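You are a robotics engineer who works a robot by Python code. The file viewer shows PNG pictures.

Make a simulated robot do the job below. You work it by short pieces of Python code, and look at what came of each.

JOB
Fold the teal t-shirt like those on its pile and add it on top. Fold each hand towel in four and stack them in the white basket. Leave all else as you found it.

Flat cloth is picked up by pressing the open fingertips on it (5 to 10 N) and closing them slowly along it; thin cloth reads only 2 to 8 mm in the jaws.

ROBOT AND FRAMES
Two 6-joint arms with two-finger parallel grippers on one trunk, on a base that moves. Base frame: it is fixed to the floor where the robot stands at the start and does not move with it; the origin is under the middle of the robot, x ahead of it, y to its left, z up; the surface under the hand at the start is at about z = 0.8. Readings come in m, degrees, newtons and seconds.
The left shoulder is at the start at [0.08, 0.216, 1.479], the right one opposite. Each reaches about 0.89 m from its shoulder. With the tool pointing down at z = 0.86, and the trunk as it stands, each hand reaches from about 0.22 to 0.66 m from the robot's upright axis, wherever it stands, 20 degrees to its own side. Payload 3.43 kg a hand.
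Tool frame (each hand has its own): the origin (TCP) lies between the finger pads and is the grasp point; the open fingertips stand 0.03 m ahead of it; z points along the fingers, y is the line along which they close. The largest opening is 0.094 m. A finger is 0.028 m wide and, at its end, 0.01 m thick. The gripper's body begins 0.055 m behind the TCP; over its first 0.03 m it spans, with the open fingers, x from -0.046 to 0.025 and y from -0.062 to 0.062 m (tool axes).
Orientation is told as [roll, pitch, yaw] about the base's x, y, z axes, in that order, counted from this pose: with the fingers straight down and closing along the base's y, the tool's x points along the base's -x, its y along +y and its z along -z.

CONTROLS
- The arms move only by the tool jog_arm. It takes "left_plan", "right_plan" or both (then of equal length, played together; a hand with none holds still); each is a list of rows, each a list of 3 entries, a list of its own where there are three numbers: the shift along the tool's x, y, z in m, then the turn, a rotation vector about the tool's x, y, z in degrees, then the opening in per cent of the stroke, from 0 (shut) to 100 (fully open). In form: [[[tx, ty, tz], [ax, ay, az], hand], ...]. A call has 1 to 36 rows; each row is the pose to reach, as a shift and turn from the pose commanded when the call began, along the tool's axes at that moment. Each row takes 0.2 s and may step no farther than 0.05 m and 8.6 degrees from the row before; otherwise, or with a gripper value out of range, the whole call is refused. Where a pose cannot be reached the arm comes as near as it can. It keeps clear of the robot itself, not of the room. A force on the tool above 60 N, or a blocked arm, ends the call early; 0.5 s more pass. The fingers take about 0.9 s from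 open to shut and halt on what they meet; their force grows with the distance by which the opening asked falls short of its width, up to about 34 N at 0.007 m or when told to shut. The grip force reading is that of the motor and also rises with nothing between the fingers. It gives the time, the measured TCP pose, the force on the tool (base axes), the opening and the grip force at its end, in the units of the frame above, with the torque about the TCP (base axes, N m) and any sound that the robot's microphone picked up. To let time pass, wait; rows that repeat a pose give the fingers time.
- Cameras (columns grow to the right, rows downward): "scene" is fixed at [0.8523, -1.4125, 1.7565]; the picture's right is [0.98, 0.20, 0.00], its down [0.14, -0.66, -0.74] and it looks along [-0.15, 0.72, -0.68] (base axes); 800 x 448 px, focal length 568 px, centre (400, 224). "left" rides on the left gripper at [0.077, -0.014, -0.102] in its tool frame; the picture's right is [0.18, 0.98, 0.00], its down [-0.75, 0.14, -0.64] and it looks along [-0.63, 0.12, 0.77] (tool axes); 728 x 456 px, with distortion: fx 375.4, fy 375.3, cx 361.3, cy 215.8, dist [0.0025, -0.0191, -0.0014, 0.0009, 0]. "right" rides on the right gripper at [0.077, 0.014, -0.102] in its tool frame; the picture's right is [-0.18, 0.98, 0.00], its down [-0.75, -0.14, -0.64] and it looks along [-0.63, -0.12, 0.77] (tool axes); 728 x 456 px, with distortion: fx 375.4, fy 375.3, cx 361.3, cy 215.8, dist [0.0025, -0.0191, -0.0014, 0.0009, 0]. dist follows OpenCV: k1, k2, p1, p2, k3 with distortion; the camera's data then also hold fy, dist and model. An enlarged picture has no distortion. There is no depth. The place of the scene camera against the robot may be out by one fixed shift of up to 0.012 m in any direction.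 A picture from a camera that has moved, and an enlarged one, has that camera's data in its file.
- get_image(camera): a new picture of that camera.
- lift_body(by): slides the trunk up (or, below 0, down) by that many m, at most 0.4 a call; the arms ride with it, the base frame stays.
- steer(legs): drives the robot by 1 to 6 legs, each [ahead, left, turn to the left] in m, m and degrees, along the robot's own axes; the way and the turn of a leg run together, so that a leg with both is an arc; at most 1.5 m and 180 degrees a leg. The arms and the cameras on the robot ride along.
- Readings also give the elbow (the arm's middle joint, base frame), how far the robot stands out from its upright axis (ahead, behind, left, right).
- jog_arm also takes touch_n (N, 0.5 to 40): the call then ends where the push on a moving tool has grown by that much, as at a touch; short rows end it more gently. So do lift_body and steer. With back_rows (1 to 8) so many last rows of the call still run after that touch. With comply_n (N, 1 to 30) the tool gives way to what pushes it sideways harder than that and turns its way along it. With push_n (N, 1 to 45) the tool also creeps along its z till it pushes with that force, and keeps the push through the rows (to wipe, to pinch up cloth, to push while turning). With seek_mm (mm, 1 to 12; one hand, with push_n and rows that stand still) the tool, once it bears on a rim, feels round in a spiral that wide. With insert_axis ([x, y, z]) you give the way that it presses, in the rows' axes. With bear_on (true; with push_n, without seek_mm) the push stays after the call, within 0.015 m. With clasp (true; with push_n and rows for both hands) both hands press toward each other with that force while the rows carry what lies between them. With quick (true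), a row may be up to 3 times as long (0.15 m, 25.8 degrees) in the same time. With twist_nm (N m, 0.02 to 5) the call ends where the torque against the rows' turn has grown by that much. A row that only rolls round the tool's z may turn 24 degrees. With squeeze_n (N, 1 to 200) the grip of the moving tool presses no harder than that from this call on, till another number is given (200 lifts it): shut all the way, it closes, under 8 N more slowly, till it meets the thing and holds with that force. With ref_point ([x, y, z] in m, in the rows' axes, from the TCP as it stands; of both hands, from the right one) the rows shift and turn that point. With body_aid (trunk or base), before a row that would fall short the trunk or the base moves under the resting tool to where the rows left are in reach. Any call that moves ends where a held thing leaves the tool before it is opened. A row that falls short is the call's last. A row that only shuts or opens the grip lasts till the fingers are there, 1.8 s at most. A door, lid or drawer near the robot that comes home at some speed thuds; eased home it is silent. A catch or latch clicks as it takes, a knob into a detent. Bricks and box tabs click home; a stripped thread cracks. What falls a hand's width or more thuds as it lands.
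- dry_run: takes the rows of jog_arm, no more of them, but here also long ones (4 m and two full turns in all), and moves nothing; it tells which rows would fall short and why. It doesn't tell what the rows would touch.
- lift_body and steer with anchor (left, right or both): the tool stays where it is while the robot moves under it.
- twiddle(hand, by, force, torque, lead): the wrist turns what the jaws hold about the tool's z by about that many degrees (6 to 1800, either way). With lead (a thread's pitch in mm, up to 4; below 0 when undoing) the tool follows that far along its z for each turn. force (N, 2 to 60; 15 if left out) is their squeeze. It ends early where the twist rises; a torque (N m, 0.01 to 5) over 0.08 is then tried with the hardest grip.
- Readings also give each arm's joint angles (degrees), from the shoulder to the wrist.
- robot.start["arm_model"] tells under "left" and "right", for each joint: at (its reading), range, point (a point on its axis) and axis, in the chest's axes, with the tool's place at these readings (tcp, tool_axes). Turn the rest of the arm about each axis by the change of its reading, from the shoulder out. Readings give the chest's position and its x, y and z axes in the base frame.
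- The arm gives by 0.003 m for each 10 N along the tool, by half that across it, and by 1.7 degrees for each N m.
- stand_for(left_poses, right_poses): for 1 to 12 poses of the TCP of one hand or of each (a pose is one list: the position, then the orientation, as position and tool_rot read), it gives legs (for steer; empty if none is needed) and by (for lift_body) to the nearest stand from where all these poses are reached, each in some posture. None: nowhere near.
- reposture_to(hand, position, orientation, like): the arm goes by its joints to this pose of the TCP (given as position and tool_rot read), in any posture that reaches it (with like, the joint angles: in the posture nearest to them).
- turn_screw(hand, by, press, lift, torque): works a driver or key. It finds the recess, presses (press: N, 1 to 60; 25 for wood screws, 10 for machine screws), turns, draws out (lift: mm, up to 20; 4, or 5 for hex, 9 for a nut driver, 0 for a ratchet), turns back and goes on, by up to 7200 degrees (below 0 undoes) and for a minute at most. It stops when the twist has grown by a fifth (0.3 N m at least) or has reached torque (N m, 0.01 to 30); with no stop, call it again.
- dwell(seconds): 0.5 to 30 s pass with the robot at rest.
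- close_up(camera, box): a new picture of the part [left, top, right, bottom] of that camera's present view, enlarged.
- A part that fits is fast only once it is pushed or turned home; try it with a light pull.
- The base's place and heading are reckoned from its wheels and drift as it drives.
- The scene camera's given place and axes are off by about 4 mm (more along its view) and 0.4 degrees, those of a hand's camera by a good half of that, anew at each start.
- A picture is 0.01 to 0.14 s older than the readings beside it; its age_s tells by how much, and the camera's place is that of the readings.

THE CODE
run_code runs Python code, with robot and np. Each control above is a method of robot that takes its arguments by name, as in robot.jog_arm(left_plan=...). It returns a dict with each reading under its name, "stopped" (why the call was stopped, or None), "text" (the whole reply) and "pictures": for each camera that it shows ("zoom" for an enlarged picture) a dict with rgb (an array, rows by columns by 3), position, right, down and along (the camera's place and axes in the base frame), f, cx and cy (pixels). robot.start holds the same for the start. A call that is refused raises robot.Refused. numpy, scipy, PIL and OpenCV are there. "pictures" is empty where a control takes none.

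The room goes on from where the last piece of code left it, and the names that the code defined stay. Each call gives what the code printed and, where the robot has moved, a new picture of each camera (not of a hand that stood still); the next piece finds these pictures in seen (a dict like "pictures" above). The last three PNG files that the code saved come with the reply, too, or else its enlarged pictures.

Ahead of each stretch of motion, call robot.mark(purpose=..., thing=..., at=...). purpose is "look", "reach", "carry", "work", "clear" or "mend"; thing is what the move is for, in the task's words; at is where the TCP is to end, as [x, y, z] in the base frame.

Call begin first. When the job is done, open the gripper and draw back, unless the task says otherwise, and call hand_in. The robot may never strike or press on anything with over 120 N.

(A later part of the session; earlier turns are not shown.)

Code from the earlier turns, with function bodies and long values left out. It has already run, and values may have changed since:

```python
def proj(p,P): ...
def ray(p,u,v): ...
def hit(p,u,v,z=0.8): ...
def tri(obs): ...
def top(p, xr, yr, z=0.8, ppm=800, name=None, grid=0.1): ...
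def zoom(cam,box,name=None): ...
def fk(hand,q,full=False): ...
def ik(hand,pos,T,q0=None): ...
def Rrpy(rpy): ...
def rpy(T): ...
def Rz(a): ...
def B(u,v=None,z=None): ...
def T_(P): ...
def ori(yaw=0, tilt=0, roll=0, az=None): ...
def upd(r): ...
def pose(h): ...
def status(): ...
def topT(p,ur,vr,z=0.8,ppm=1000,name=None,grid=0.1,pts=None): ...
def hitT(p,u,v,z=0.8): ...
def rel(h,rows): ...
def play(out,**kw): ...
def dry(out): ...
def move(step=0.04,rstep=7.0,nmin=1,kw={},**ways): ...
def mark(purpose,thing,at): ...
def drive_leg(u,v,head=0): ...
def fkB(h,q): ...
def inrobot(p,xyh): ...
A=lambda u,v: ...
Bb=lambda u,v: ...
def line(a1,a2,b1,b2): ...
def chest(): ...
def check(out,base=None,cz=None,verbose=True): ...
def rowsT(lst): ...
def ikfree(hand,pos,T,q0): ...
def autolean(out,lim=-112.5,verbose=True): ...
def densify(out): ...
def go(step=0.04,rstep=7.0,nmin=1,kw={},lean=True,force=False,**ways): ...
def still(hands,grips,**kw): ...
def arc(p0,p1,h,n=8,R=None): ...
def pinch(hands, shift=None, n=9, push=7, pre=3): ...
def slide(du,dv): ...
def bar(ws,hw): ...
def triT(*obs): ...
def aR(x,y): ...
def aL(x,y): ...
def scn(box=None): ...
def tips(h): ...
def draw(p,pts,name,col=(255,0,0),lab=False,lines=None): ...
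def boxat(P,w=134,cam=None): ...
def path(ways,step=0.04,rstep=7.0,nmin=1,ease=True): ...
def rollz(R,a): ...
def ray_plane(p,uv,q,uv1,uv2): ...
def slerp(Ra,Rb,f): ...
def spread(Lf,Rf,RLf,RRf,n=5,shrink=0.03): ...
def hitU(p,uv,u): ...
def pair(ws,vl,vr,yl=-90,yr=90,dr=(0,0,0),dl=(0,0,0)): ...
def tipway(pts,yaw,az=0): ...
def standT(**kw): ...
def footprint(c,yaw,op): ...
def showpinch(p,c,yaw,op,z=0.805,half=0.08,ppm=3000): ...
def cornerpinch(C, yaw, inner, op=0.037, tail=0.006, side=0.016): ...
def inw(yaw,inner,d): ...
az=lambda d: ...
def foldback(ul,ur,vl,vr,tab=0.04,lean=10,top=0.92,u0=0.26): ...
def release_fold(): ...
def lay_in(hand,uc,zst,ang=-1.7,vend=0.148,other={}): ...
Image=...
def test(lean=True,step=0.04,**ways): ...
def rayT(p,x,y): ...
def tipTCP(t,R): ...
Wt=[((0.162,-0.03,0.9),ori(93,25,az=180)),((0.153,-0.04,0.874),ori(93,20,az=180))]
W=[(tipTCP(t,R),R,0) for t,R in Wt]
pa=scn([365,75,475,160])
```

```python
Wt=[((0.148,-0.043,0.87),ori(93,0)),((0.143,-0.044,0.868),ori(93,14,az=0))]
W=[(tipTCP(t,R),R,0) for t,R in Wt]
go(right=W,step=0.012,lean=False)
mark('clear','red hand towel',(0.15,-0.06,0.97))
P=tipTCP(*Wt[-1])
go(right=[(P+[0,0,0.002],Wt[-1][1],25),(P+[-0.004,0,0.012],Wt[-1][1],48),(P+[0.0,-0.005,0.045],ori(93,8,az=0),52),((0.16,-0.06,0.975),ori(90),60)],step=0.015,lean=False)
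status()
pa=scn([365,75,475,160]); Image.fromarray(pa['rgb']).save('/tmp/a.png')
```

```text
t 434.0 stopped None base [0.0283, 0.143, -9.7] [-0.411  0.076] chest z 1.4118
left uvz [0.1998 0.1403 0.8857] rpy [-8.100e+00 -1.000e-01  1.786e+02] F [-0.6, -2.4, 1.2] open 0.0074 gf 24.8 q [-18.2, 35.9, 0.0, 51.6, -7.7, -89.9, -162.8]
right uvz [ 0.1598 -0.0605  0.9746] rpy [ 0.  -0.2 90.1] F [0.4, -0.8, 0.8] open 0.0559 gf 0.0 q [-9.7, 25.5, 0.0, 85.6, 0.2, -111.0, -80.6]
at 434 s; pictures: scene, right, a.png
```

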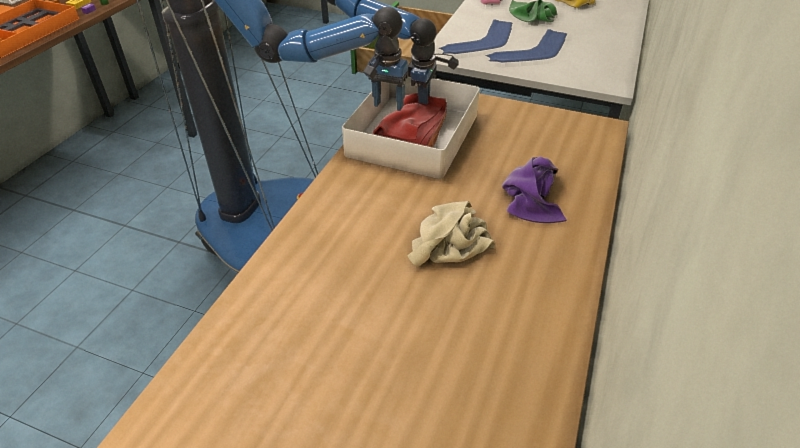

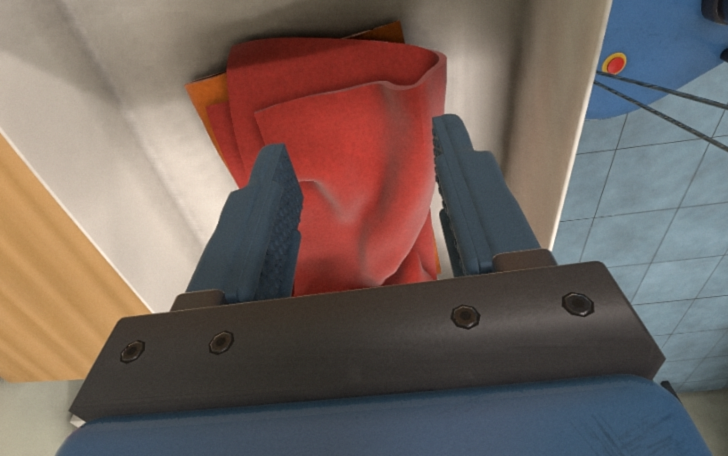

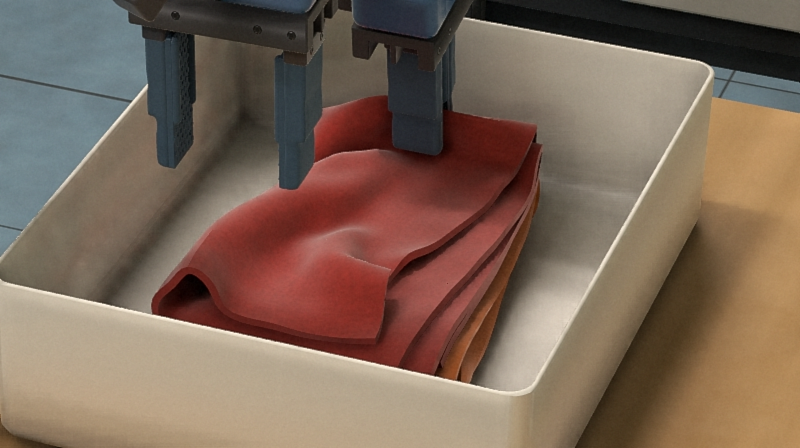

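```python
mark('clear','red hand towel',(0.2,0.17,1.0))
go(left=[((0.2,0.141,0.887),ori(178.5,8,az=90),25),((0.2,0.142,0.895),ori(178.5,8,az=90),50),((0.2,0.138,0.94),ori(178.5,5,az=90),52),((0.2,0.15,1.0),ori(-160,3,az=0),52)],step=0.022,rstep=8.3)
status()
pa=scn([365,75,475,160]); Image.fromarray(pa['rgb']).save('/tmp/a.png')
pr=robot.get_image(camera='right')['pictures']['right']
pl=robot.get_image(camera='left')['pictures']['left']
topT(pl,(0.05,0.35),(-0.15,0.25),z=0.855,ppm=2000,name='/tmp/c.png',grid=0.05)
```

```text
t 435.8 stopped None base [0.0282, 0.143, -9.7] [-0.411  0.076] chest z 1.4118
left uvz [0.2    0.1499 1.0001] rpy [   1.1    2.8 -160. ] F [-0.1, -1.5, 1.3] open 0.0482 gf 0.2 q [-14.6, 32.7, 0.0, 78.1, -0.7, -107.9, -145.3]
right uvz [ 0.1605 -0.0606  0.9747] rpy [ 0.  -0.2 90.1] F [0.0, -1.3, 0.9] open 0.0559 gf 0.0 q [-9.7, 25.5, 0.0, 85.5, 0.2, -110.9, -80.6]
at 436 s; pictures: scene, left, a.png, c.png
```

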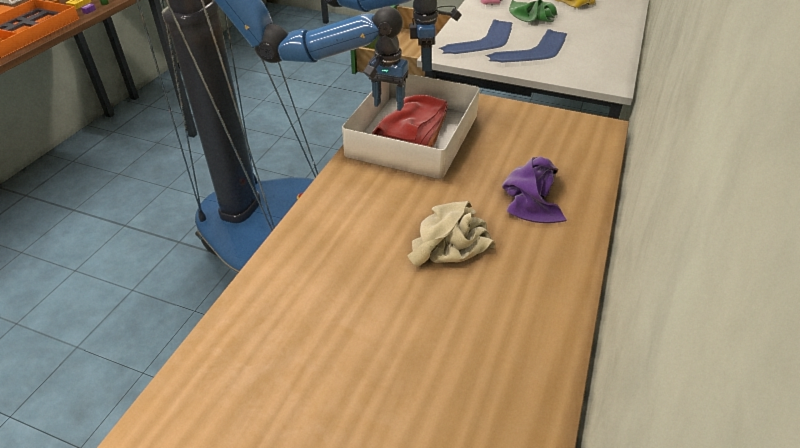

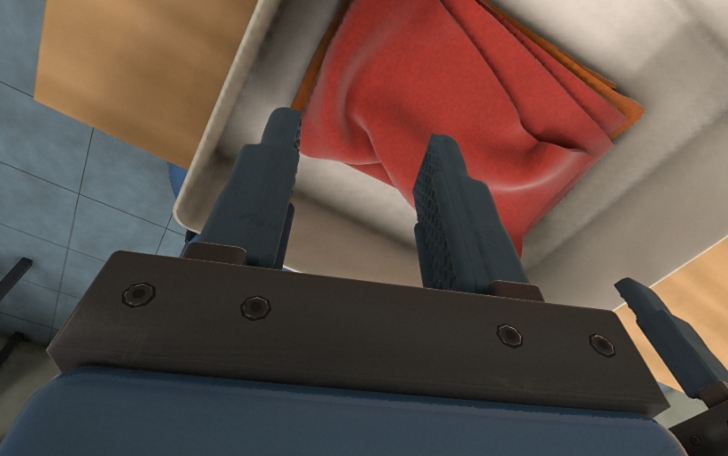

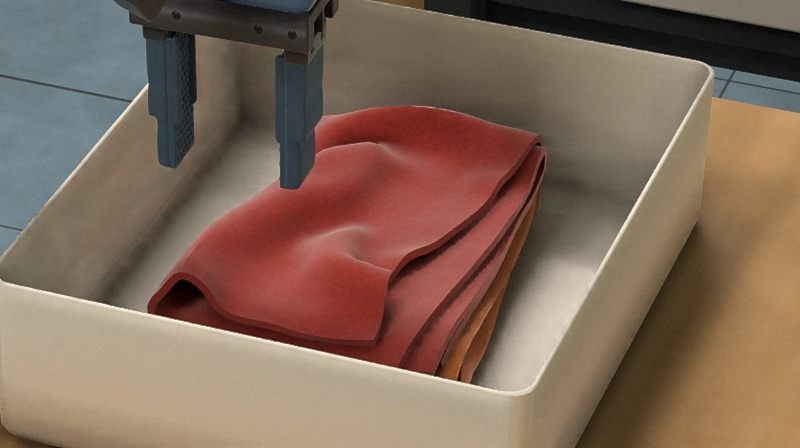

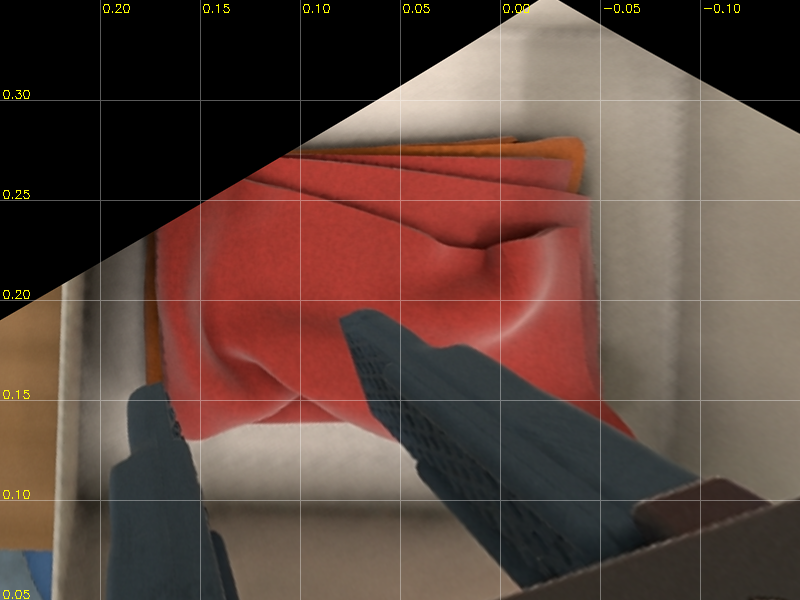

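```python
ps=scn([395,190,510,275]); Image.fromarray(ps['rgb']).save('/tmp/a.png')
topT(ps,(0.25,0.6),(-0.55,-0.1),z=0.83,ppm=1800,name='/tmp/b.png',grid=0.05)
```

```text
at 436 s; pictures: a.png, b.png
```

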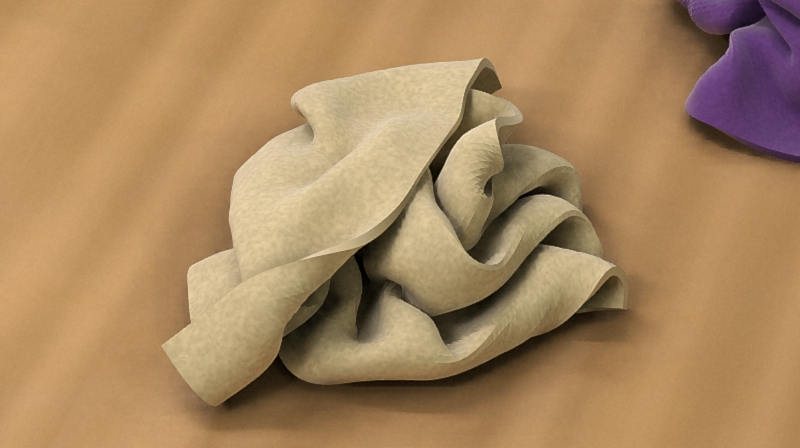

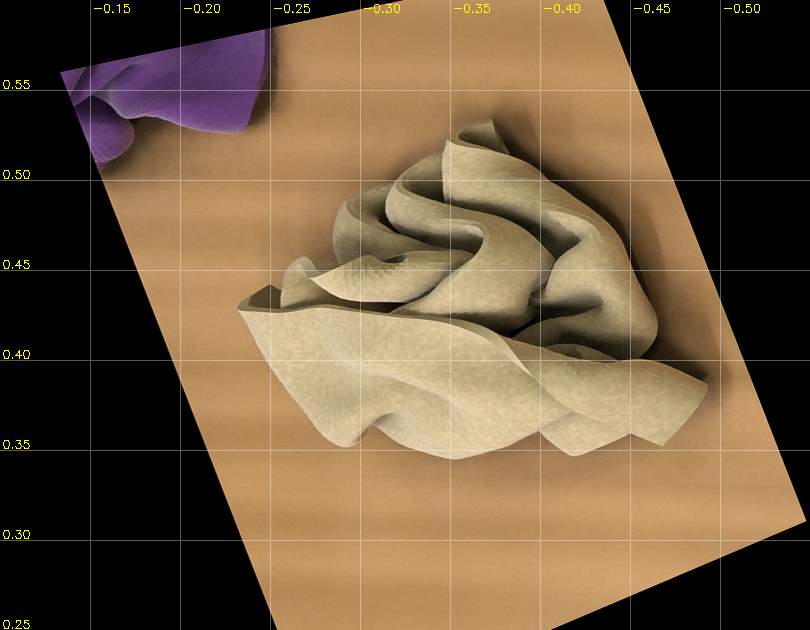

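```python
mark('reach','beige hand towel',(0.41,-0.49,0.975))
r=upd(robot.steer(legs=[drive_leg(-0.17,-0.35,0)])); print(r['stopped']); status()
```

```text
None
t 439.0 stopped None base [0.1915, -0.3199, -9.8] [-0.173 -0.354] chest z 1.4118
left uvz [ 0.4373 -0.2716  1.0005] rpy [   1.1    2.8 -160.1] F [-0.3, -1.9, 1.2] open 0.0482 gf 0.0 q [-14.5, 32.8, 0.0, 77.9, -0.8, -107.8, -145.5]
right uvz [ 0.3974 -0.4824  0.9755] rpy [-0.1 -0.1 90.2] F [-2.4, 0.0, -0.9] open 0.0559 gf 0.1 q [-9.7, 25.5, 0.0, 85.5, 0.2, -110.9, -80.6]
at 439 s; pictures: scene, right, left
```

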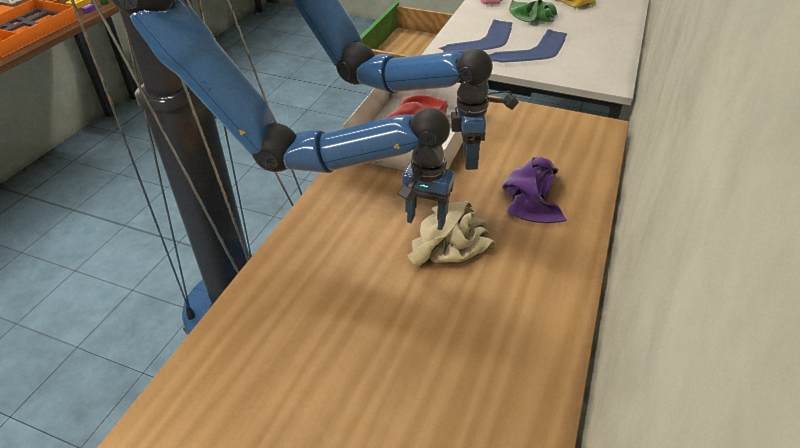

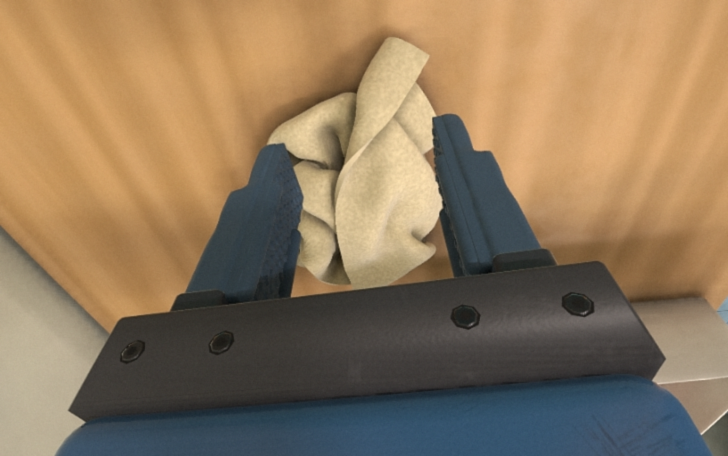

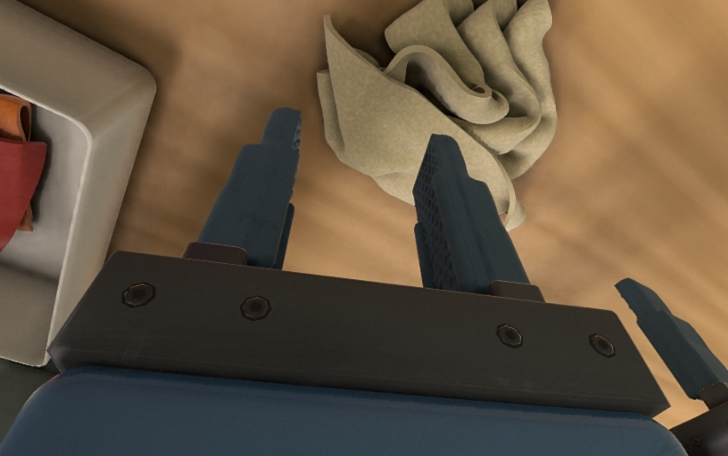

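```python
pl=zoom('left',[290,0,590,190],'/tmp/a.png')
pr=zoom('right',[250,20,470,290],'/tmp/b.png')
ps2=scn([440,195,505,265]); Image.fromarray(ps2['rgb']).save('/tmp/c.png')
```

```text
at 439 s; pictures: a.png, b.png, c.png
```

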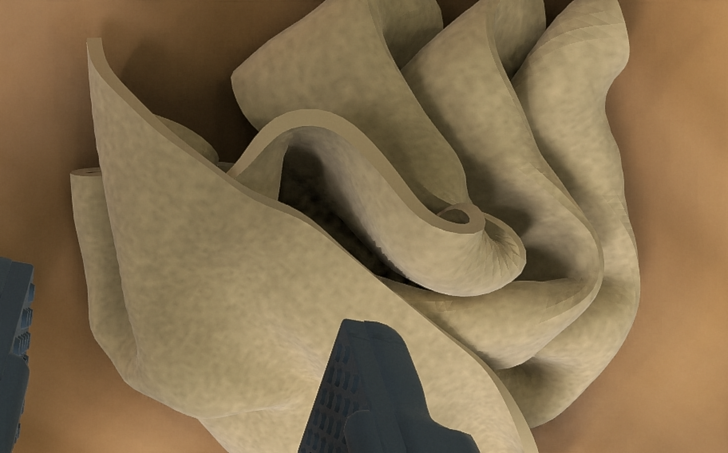

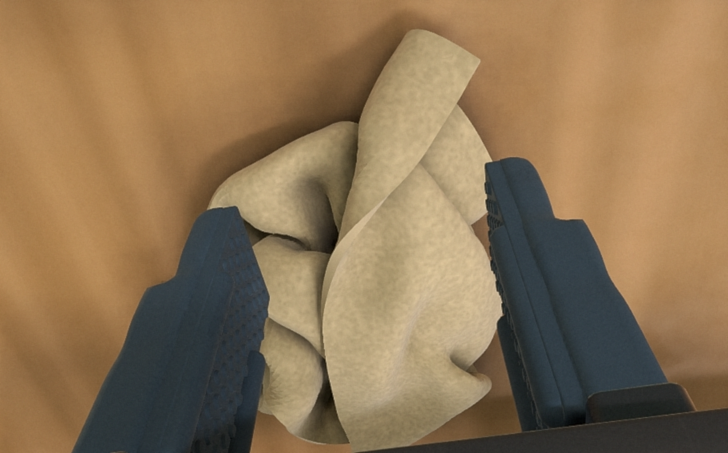

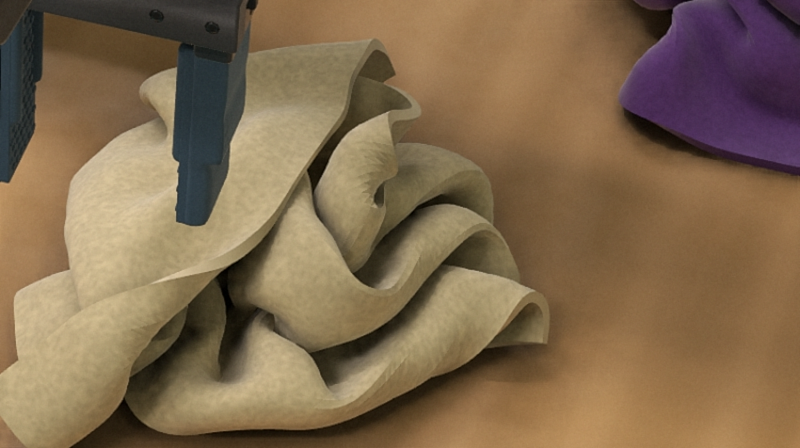

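```python
A=triT((ps,164,346),(pr,480,61)); print('A',A)
print('A fold',triT((ps,215,404),(pr,412,31)))
Bc=triT((ps,500,90),(pl,95,40)); print('B',Bc)
print('B arch',triT((ps,485,60),(pl,92,62)))
print('mid',triT((ps,312,257),(pr,385,203)))
print('arch2',triT((ps,497,122),(pl,310,115)))
print('C',hitT(ps,628,308,0.803),hitT(ps,628,308,0.815),hitT(ps,628,308,0.83))
# edge curve by epipolar matching scene<->right
def curve(p1,pts1,p2,pts2):
    P2=np.array(pts2,float); t=np.linspace(0,len(P2)-1,200); D=np.c_[np.interp(t,range(len(P2)),P2[:,0]),np.interp(t,range(len(P2)),P2[:,1])]
    out=[]
    for a in pts1:
        best=min((triT((p1,*a),(p2,*b)) for b in D),key=lambda r:r[1][0]); out.append(best[0])
    return np.array(out)
E=curve(ps,[(164,346),(230,295),(310,258),(365,242),(400,210),(430,170),(463,115),(485,60)],pr,[(480,61),(445,120),(405,180),(340,243),(323,290),(328,390),(350,443)])
print(E.round(3),np.linalg.norm(np.diff(E,axis=0),axis=1).sum())
```

```text
A ([0.3584, -0.4821, 0.8454], [0.0007, 0.0007])
A fold ([0.3824, -0.4901, 0.8263], [0.0029, 0.0029])
B ([0.4461, -0.2426, 0.8213], [0.0059, 0.0059])
B arch ([0.4406, -0.2439, 0.8379], [0.0089, 0.0089])
mid ([0.4037, -0.4422, 0.8732], [0.0074, 0.0074])
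arch2 ([0.4614, -0.3001, 0.8522], [0.0087, 0.0087])
C [ 0.5308997  -0.34480776  0.803     ] [ 0.53259605 -0.35703811  0.815     ] [ 0.53471649 -0.37232606  0.83      ]
[[ 0.358 -0.481  0.844]
 [ 0.381 -0.462  0.866]
 [ 0.41  -0.444  0.881]
 [ 0.426 -0.418  0.874]
 [ 0.434 -0.391  0.87 ]
 [ 0.439 -0.364  0.872]
 [ 0.44  -0.315  0.865]
 [ 0.441 -0.293  0.866]] 0.23275938065060608
at 439 s; pictures: none, as the robot has not moved
```

```python
mark('reach','beige hand towel',(0.378,-0.475,0.85))
go(left=[((0.432,-0.225,0.935),ori(-90),55)],right=[((0.372,-0.485,0.925),ori(55),60)],step=0.03,rstep=8.3,lean=False)
status()
pl2=zoom('left',[250,0,480,200],'/tmp/a.png')
pr2=zoom('right',[250,0,480,200],'/tmp/b.png')
```

```text
t 441.5 stopped None base [0.1919, -0.3198, -9.8] [-0.172 -0.353] chest z 1.4118
left uvz [ 0.4328 -0.2266  0.934 ] rpy [ -0.1   0.  -89.9] F [-1.0, -1.1, 1.5] open 0.0511 gf 0.0 q [-9.5, 30.1, 0.0, 70.5, 0.1, -100.7, -80.1]
right uvz [ 0.373  -0.4871  0.9241] rpy [ 0.1  0.  54.9] F [-2.7, 0.8, 1.6] open 0.0559 gf 0.0 q [-9.9, 19.8, 0.0, 85.1, 0.1, -105.0, -45.3]
at 441 s; pictures: scene, right, left, a.png, b.png
```

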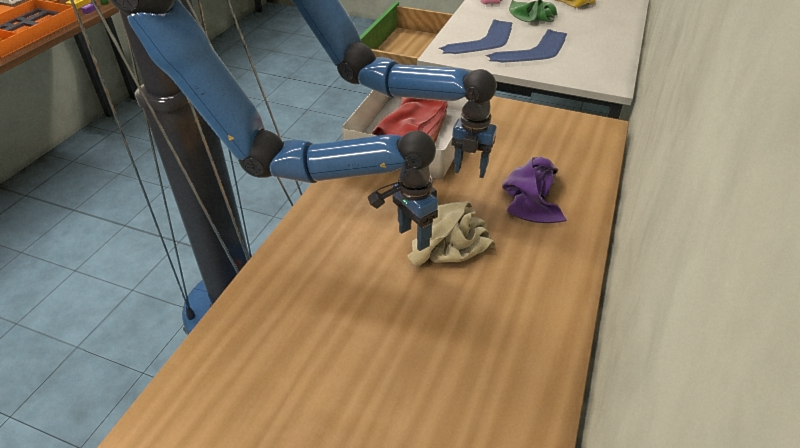

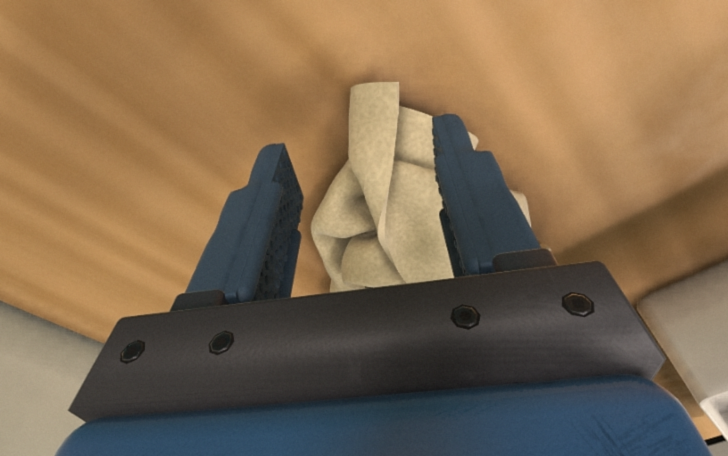

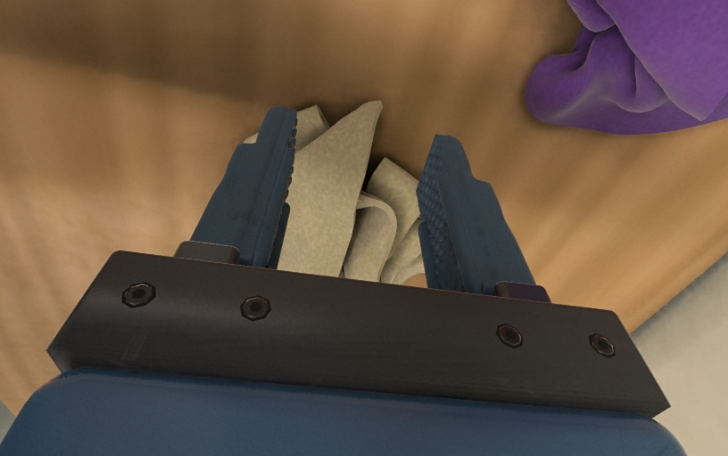

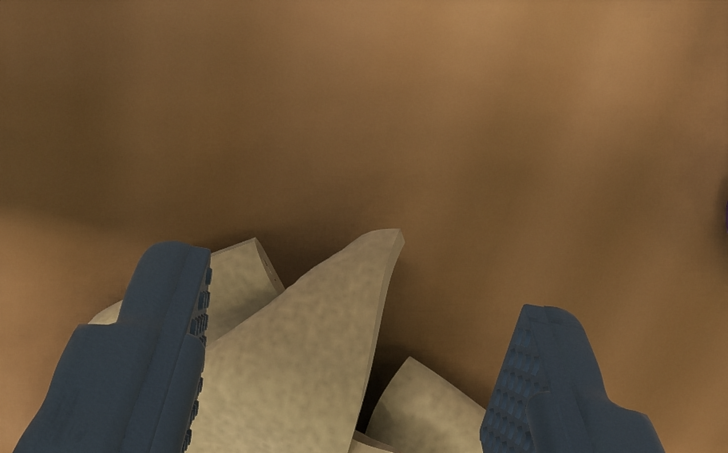

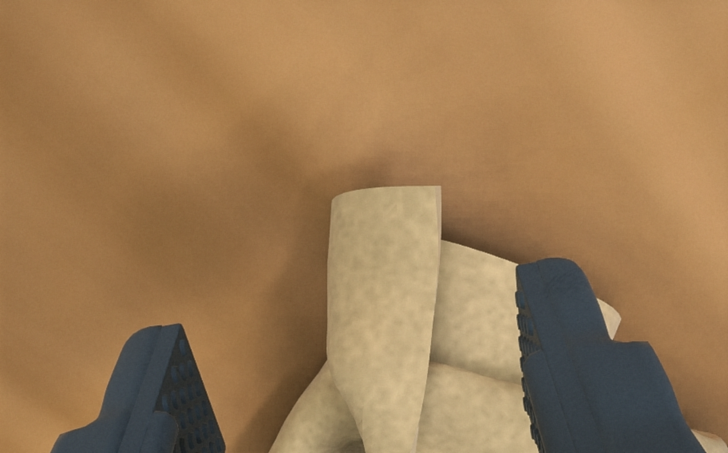

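```python
print('tip',triT((pl,95,40),(pl2,400,236)),triT((pl,95,62),(pl2,395,232)))
print('low loop',triT((pl,73,173),(pl2,255,238)))
print('lobe',triT((pl,232,78),(pl2,410,357)))
print('A',triT((pr,480,61),(pr2,440,186)),'Afold',triT((pr,410,32),(pr2,333,200)))
print('low near A',triT((pr,458,103),(pr2,442,240)))
plf=robot.get_image(camera='left')['pictures']['left']; prf=robot.get_image(camera='right')['pictures']['right']
Image.fromarray(showpinch(plf,np.array([0.432,-0.262]),-112,0.04,z=0.84)).save('/tmp/a.png')
Image.fromarray(showpinch(prf,np.array([0.378,-0.475]),55,0.055,z=0.838)).save('/tmp/b.png')
```

```text
tip ([0.4497, -0.243, 0.8099], [0.0006, 0.0006]) ([0.4463, -0.2442, 0.8093], [0.0019, 0.0019])
low loop ([0.4097, -0.255, 0.8014], [0.0004, 0.0004])
lobe ([0.4614, -0.2842, 0.8044], [0.0003, 0.0003])
A ([0.3561, -0.4776, 0.8314], [0.0001, 0.0001]) Afold ([0.3804, -0.4886, 0.8159], [0.0003, 0.0003])
low near A ([0.3655, -0.4642, 0.8285], [0.0019, 0.0019])
at 441 s; pictures: a.png, b.png
```

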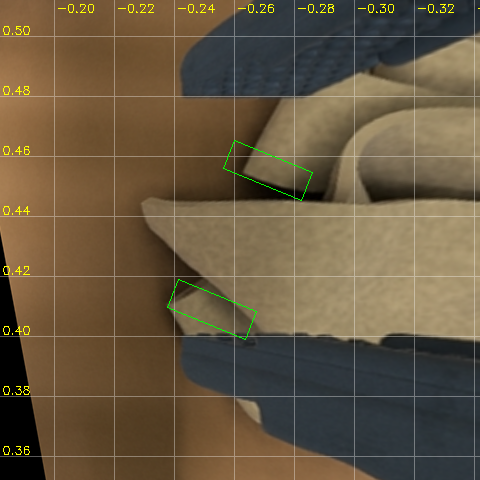

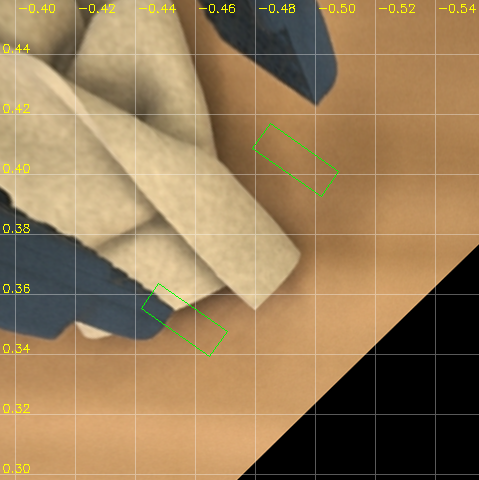

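```python
go(left=[((0.442,-0.251,0.88),ori(-108),40),((0.443,-0.254,0.8355),ori(-110),39)],right=[((0.375,-0.482,0.88),ori(52),46),((0.376,-0.480,0.838),ori(52),45)],step=0.022,lean=False)
status()
a=robot.get_image(camera='left')['pictures']['left']['rgb']; b=robot.get_image(camera='right')['pictures']['right']['rgb']
Image.fromarray(np.hstack([a[:300,200:560],b[:300,200:560]])).save('/tmp/a.png')
still(['left','right'],[18,0,0])
status()
```

```text
t 443.4 stopped None base [0.1919, -0.3198, -9.8] [-0.172 -0.353] chest z 1.4118
left uvz [ 0.4434 -0.2539  0.8362] rpy [ 1.0e-01  0.0e+00 -1.1e+02] F [-0.9, -1.9, 0.9] open 0.0362 gf 0.1 q [-12.2, 36.2, 0.0, 42.3, 0.0, -78.4, -97.6]
right uvz [ 0.376  -0.4799  0.8381] rpy [ 0.1 -0.2 52.1] F [-1.4, -0.3, -2.0] open 0.0418 gf 0.0 q [-10.7, 20.3, 0.0, 68.9, 0.2, -89.1, -41.7]
t 449.7 stopped None base [0.1919, -0.3198, -9.8] [-0.172 -0.353] chest z 1.4118
left uvz [ 0.4432 -0.2543  0.836 ] rpy [ 1.0e-01  0.0e+00 -1.1e+02] F [0.4, -1.2, 1.4] open 0.0065 gf 33.5 q [-12.2, 36.3, 0.0, 42.1, 0.0, -78.3, -97.5]
right uvz [ 0.3762 -0.4798  0.8386] rpy [ 0.2 -0.2 52.1] F [0.7, -0.6, 0.3] open 0.0086 gf 22.4 q [-10.7, 20.4, 0.0, 68.8, 0.3, -89.2, -41.7]
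at 450 s; pictures: scene, right, left, a.png
```

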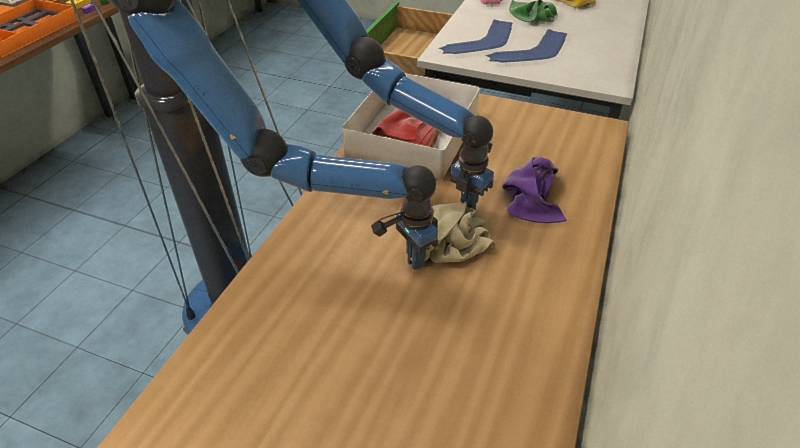

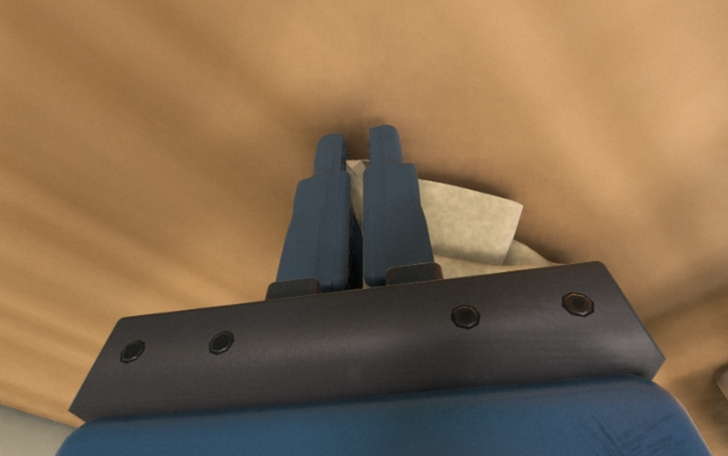

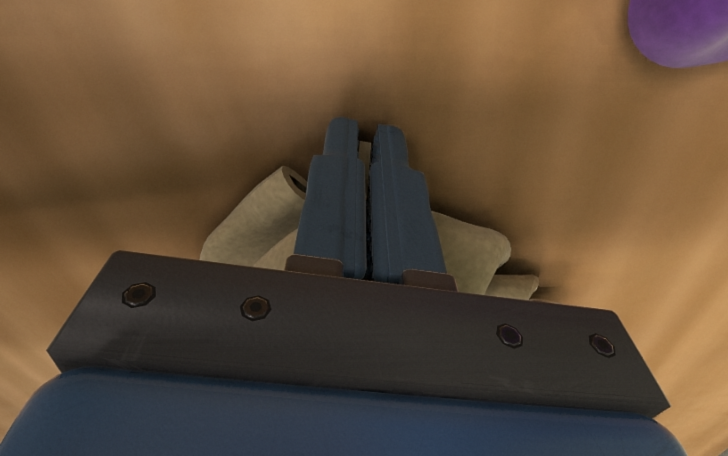

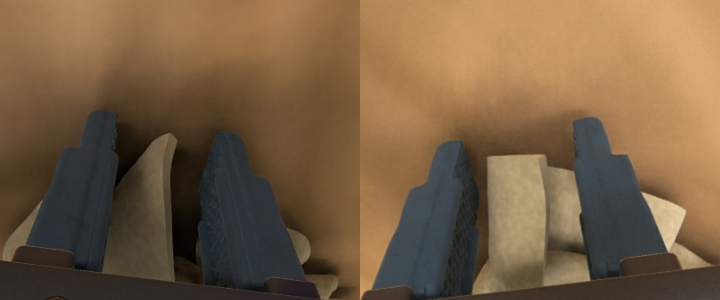

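```python
mark('work','beige hand towel',(0.42,-0.55,1.2))
go(left=[((0.44,-0.262,0.90),ori(-105),0),((0.43,-0.29,1.0),ori(-95),0),((0.42,-0.305,1.13),ori(-90,15,az=0),0)],right=[((0.383,-0.487,0.90),ori(60),0),((0.405,-0.525,1.0),ori(80),0),((0.42,-0.545,1.13),ori(90,15,az=0),0)],step=0.04)
status()
r=upd(robot.lift_body(by=0.085)); status()
ps=scn([340,60,560,290]); Image.fromarray(ps['rgb']).save('/tmp/a.png')
```

```text
left lean [0, 0, 0, 0, 0, 1, 5, 8, 10]
right lean [0, 0, 0, 0, 3, 6, 9, 11, 11]
t 453.3 stopped None base [0.1919, -0.3198, -9.8] [-0.172 -0.353] chest z 1.4118
left uvz [ 0.4194 -0.3049  1.1294] rpy [ 24.1  -2.9 -90.2] F [-1.2, -2.1, 1.3] open 0.0062 gf 34.2 q [-20.2, 29.2, 0.0, 106.9, -6.1, -112.3, -72.6]
right uvz [ 0.4194 -0.543   1.1298] rpy [-26.4  -0.2  89.9] F [-0.4, -0.9, 1.6] open 0.0084 gf 22.5 q [-3.5, 24.9, 0.0, 114.0, -1.5, -112.5, -87.5]
t 455.0 stopped None base [0.1918, -0.3198, -9.8] [-0.172 -0.354] chest z 1.4969
left uvz [ 0.4196 -0.3052  1.2141] rpy [ 24.1  -2.9 -90.2] F [-0.6, -2.0, 2.2] open 0.0065 gf 33.5 q [-20.2, 29.2, 0.0, 106.7, -6.1, -112.2, -72.6]
right uvz [ 0.4184 -0.5437  1.2141] rpy [-26.4  -0.2  89.9] F [1.0, -1.6, 1.6] open 0.0084 gf 21.9 q [-3.4, 24.7, 0.0, 114.1, -1.4, -112.5, -87.5]
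at 455 s; pictures: scene, right, left, a.png
```

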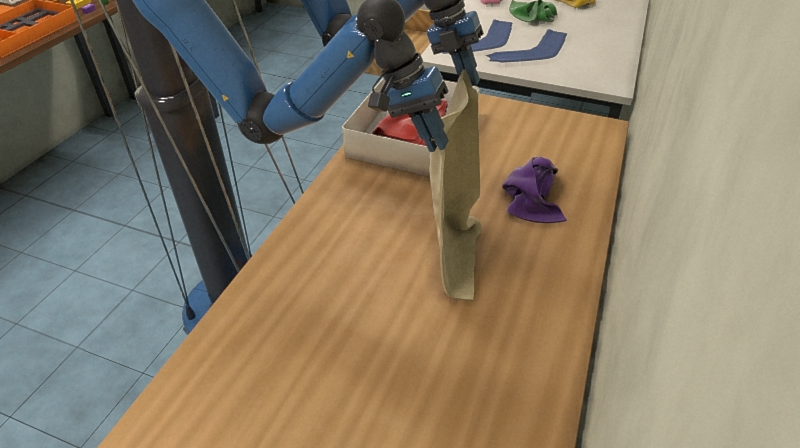

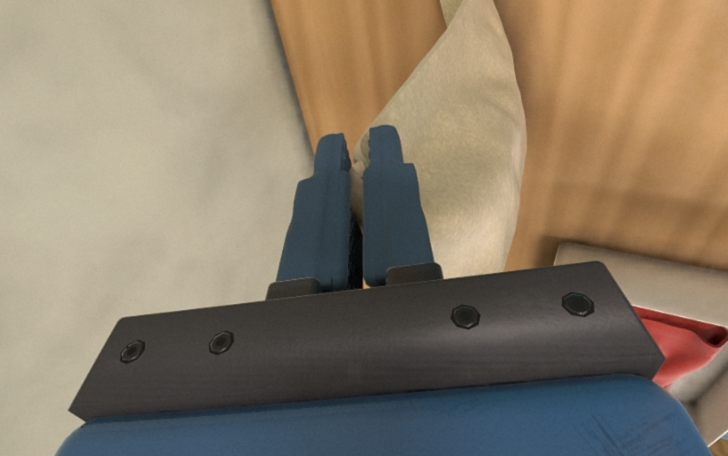

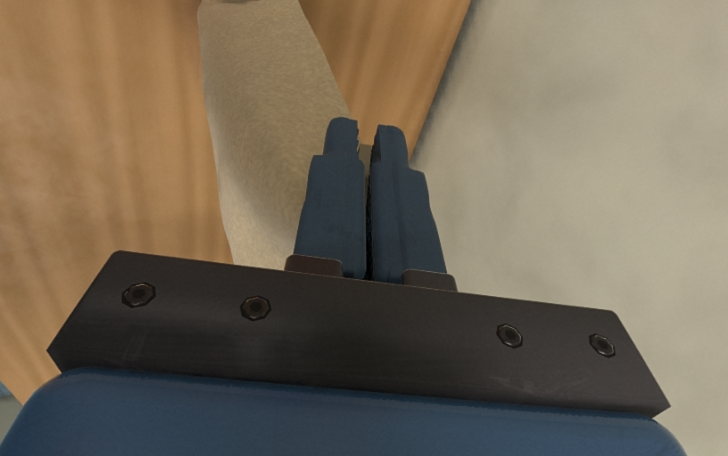

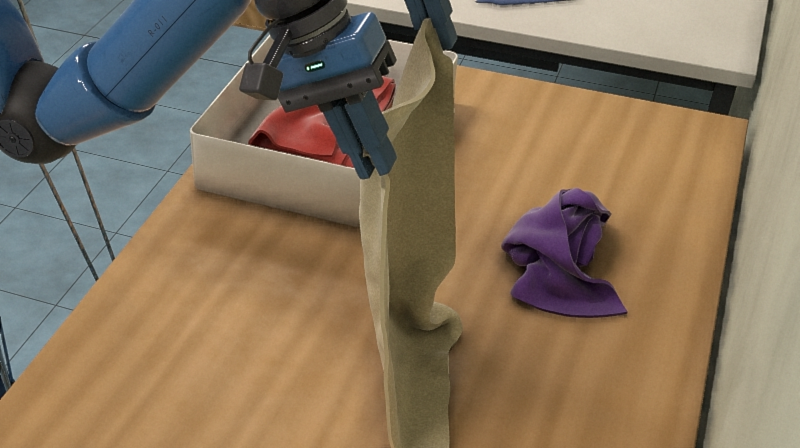

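```python
ps=scn([400,180,520,315]); Image.fromarray(ps['rgb']).save('/tmp/a.png')
ps2=scn([410,60,510,170]); Image.fromarray(ps2['rgb']).save('/tmp/b.png')
```

```text
at 457 s; pictures: a.png, b.png
```

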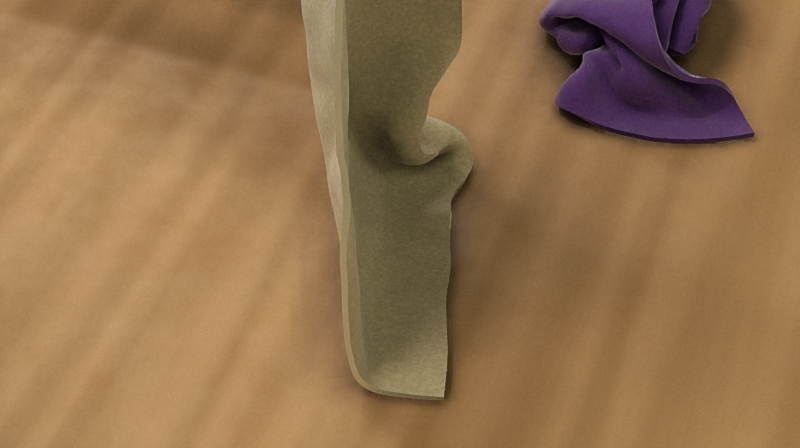

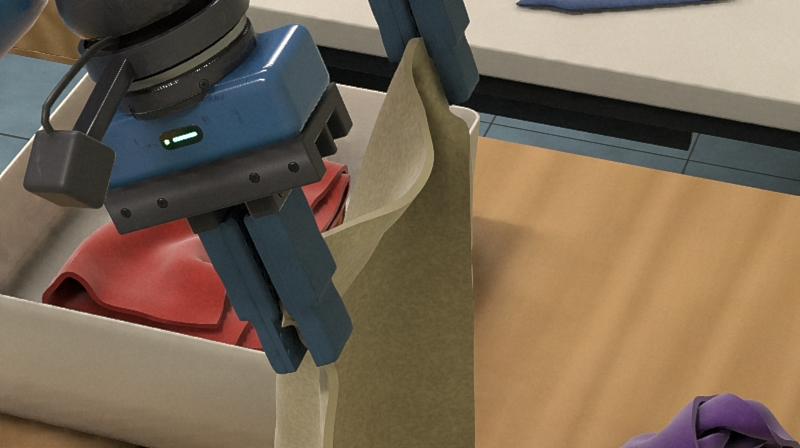

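```python
mark('work','beige hand towel',(0.22,-0.58,1.27))
go(left=[((0.425,-0.288,1.275),ori(-90,36,az=0),0)],right=[((0.425,-0.541,1.275),ori(90,36,az=0),0)],step=0.025)
status()
r=upd(robot.steer(legs=[drive_leg(-0.36,-0.40,0)])); print(r['stopped']); status()
ps=scn([280,180,480,330]); Image.fromarray(ps['rgb']).save('/tmp/a.png')
```

```text
t 458.6 stopped None base [0.1919, -0.3198, -9.8] [-0.172 -0.353] chest z 1.4969
left uvz [ 0.4246 -0.2874  1.2752] rpy [ 36.2  -0.  -90. ] F [0.5, -1.4, 0.5] open 0.0065 gf 34.1 q [-20.7, 29.8, 0.0, 115.6, -13.0, -110.5, -77.5]
right uvz [ 0.4258 -0.5401  1.2758] rpy [-36.   -0.2  89.9] F [-2.2, 0.5, 0.2] open 0.0084 gf 21.7 q [-4.1, 27.5, 0.0, 120.5, -2.2, -112.0, -87.6]
None
t 460.8 stopped None base [-0.0014, -0.3283, -9.3] [-0.362 -0.394] chest z 1.497
left uvz [ 0.2338 -0.3289  1.2773] rpy [ 36.2   0.  -89.6] F [-1.2, -2.6, 1.1] open 0.0065 gf 34.1 q [-20.7, 30.0, 0.0, 115.4, -13.0, -110.7, -77.4]
right uvz [ 0.2366 -0.5815  1.2769] rpy [-36.1  -0.3  90.3] F [-0.6, -1.7, 0.6] open 0.0084 gf 21.9 q [-4.0, 27.4, 0.0, 120.5, -2.2, -112.0, -87.6]
at 461 s; pictures: scene, right, left, a.png
```

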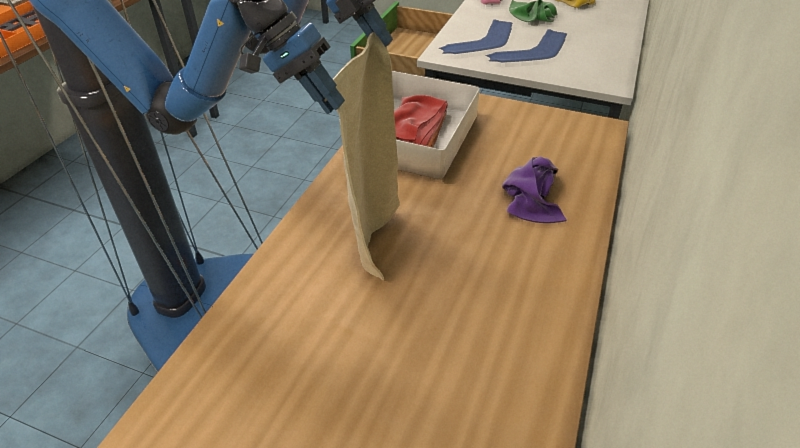

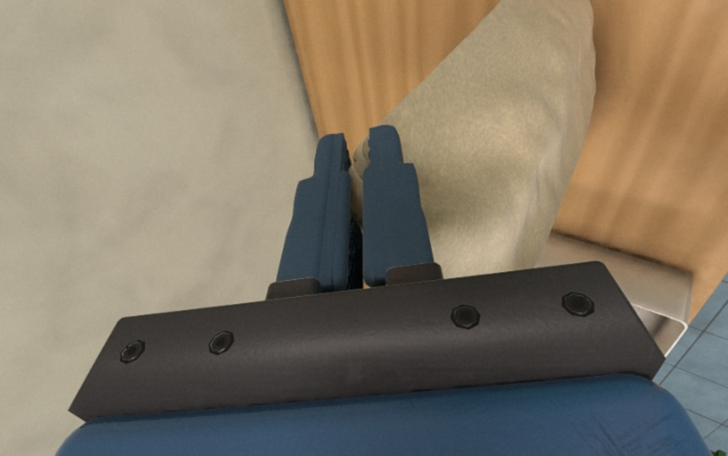

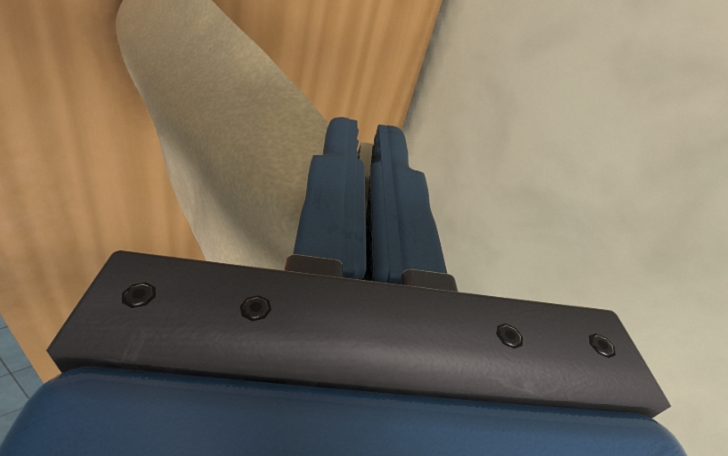

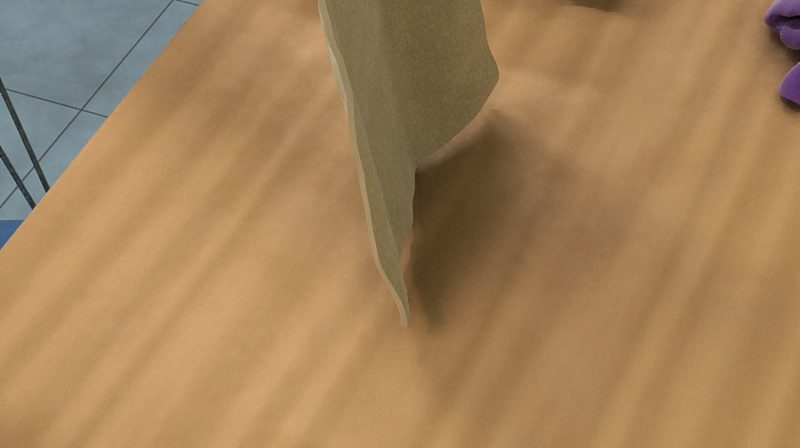

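```python
for (x,y),vs in [((405,325),(-0.58,-0.595,-0.61)),((498,76),(-0.31,-0.325,-0.34)),((416,165),(-0.44,-0.46,-0.48))]:
    c,d=rayT(ps,x,y); print((x,y),[(c+d*(vv-c[1])/d[1]).round(3).tolist() for vv in vs])
vl,vr=-0.329,-0.582
lay=[(0.335,1.27,36),(0.335,1.245,34),(0.28,1.215,34),(0.19,1.13,32),(0.115,1.04,26),(0.095,1.01,22)]
out=test(step=0.035,**pair(lay,vl,vr))
```

```text
(405, 325) [[0.337, -0.58, 0.829], [0.343, -0.595, 0.848], [0.35, -0.61, 0.867]]
(498, 76) [[0.308, -0.31, 0.84], [0.313, -0.325, 0.854], [0.318, -0.34, 0.867]]
(416, 165) [[0.288, -0.44, 0.847], [0.296, -0.46, 0.868], [0.305, -0.48, 0.888]]
15 every row is in reach
at 464 s; pictures: scene
```

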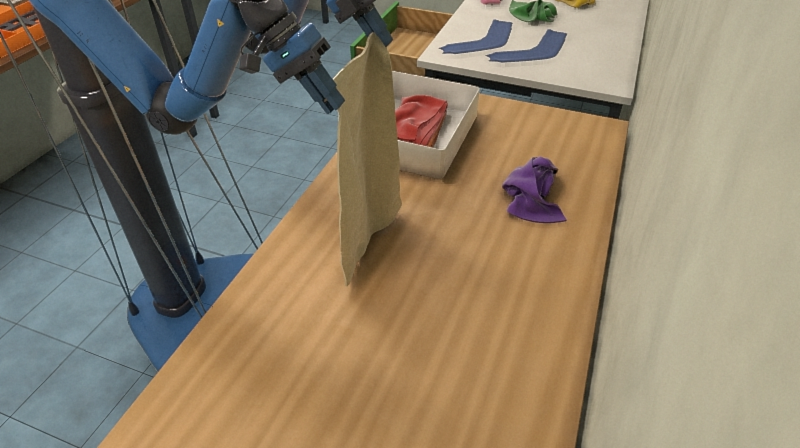

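```python
ps=scn([280,180,480,330]); Image.fromarray(ps['rgb']).save('/tmp/a.png')
```

```text
at 465 s; pictures: a.png
```

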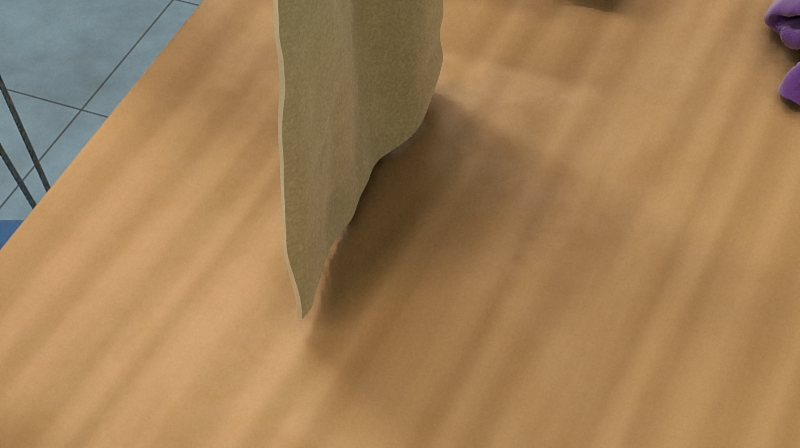

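```python
mark('work','beige hand towel',(0.095,-0.582,1.01))
lay=[(0.30,1.28,36),(0.35,1.278,35),(0.35,1.252,34),(0.295,1.222,34),(0.195,1.148,32),(0.12,1.06,27),(0.092,1.012,22)]
go(step=0.028,**pair(lay,vl,vr))
status()
ps=scn([270,160,470,330]); Image.fromarray(ps['rgb']).save('/tmp/a.png')
topT(ps,(0.0,0.5),(-0.7,-0.2),z=0.803,ppm=1400,name='/tmp/b.png',grid=0.05)
```

```text
t 470.3 stopped None base [-0.001, -0.3282, -9.3] [-0.361 -0.394] chest z 1.4969
left uvz [ 0.0944 -0.3299  1.0119] rpy [ 21.7  -0.2 -89.8] F [-1.4, -2.4, 2.4] open 0.0065 gf 34.3 q [-26.7, -2.3, 0.0, 111.4, -9.4, -89.4, -64.7]
right uvz [ 0.0942 -0.5823  1.0116] rpy [-21.8   0.1  89.9] F [-1.6, -1.9, 0.8] open 0.0084 gf 22.0 q [-5.5, -7.9, 0.0, 117.0, -2.2, -87.4, -84.6]
at 470 s; pictures: scene, right, left, a.png, b.png
```

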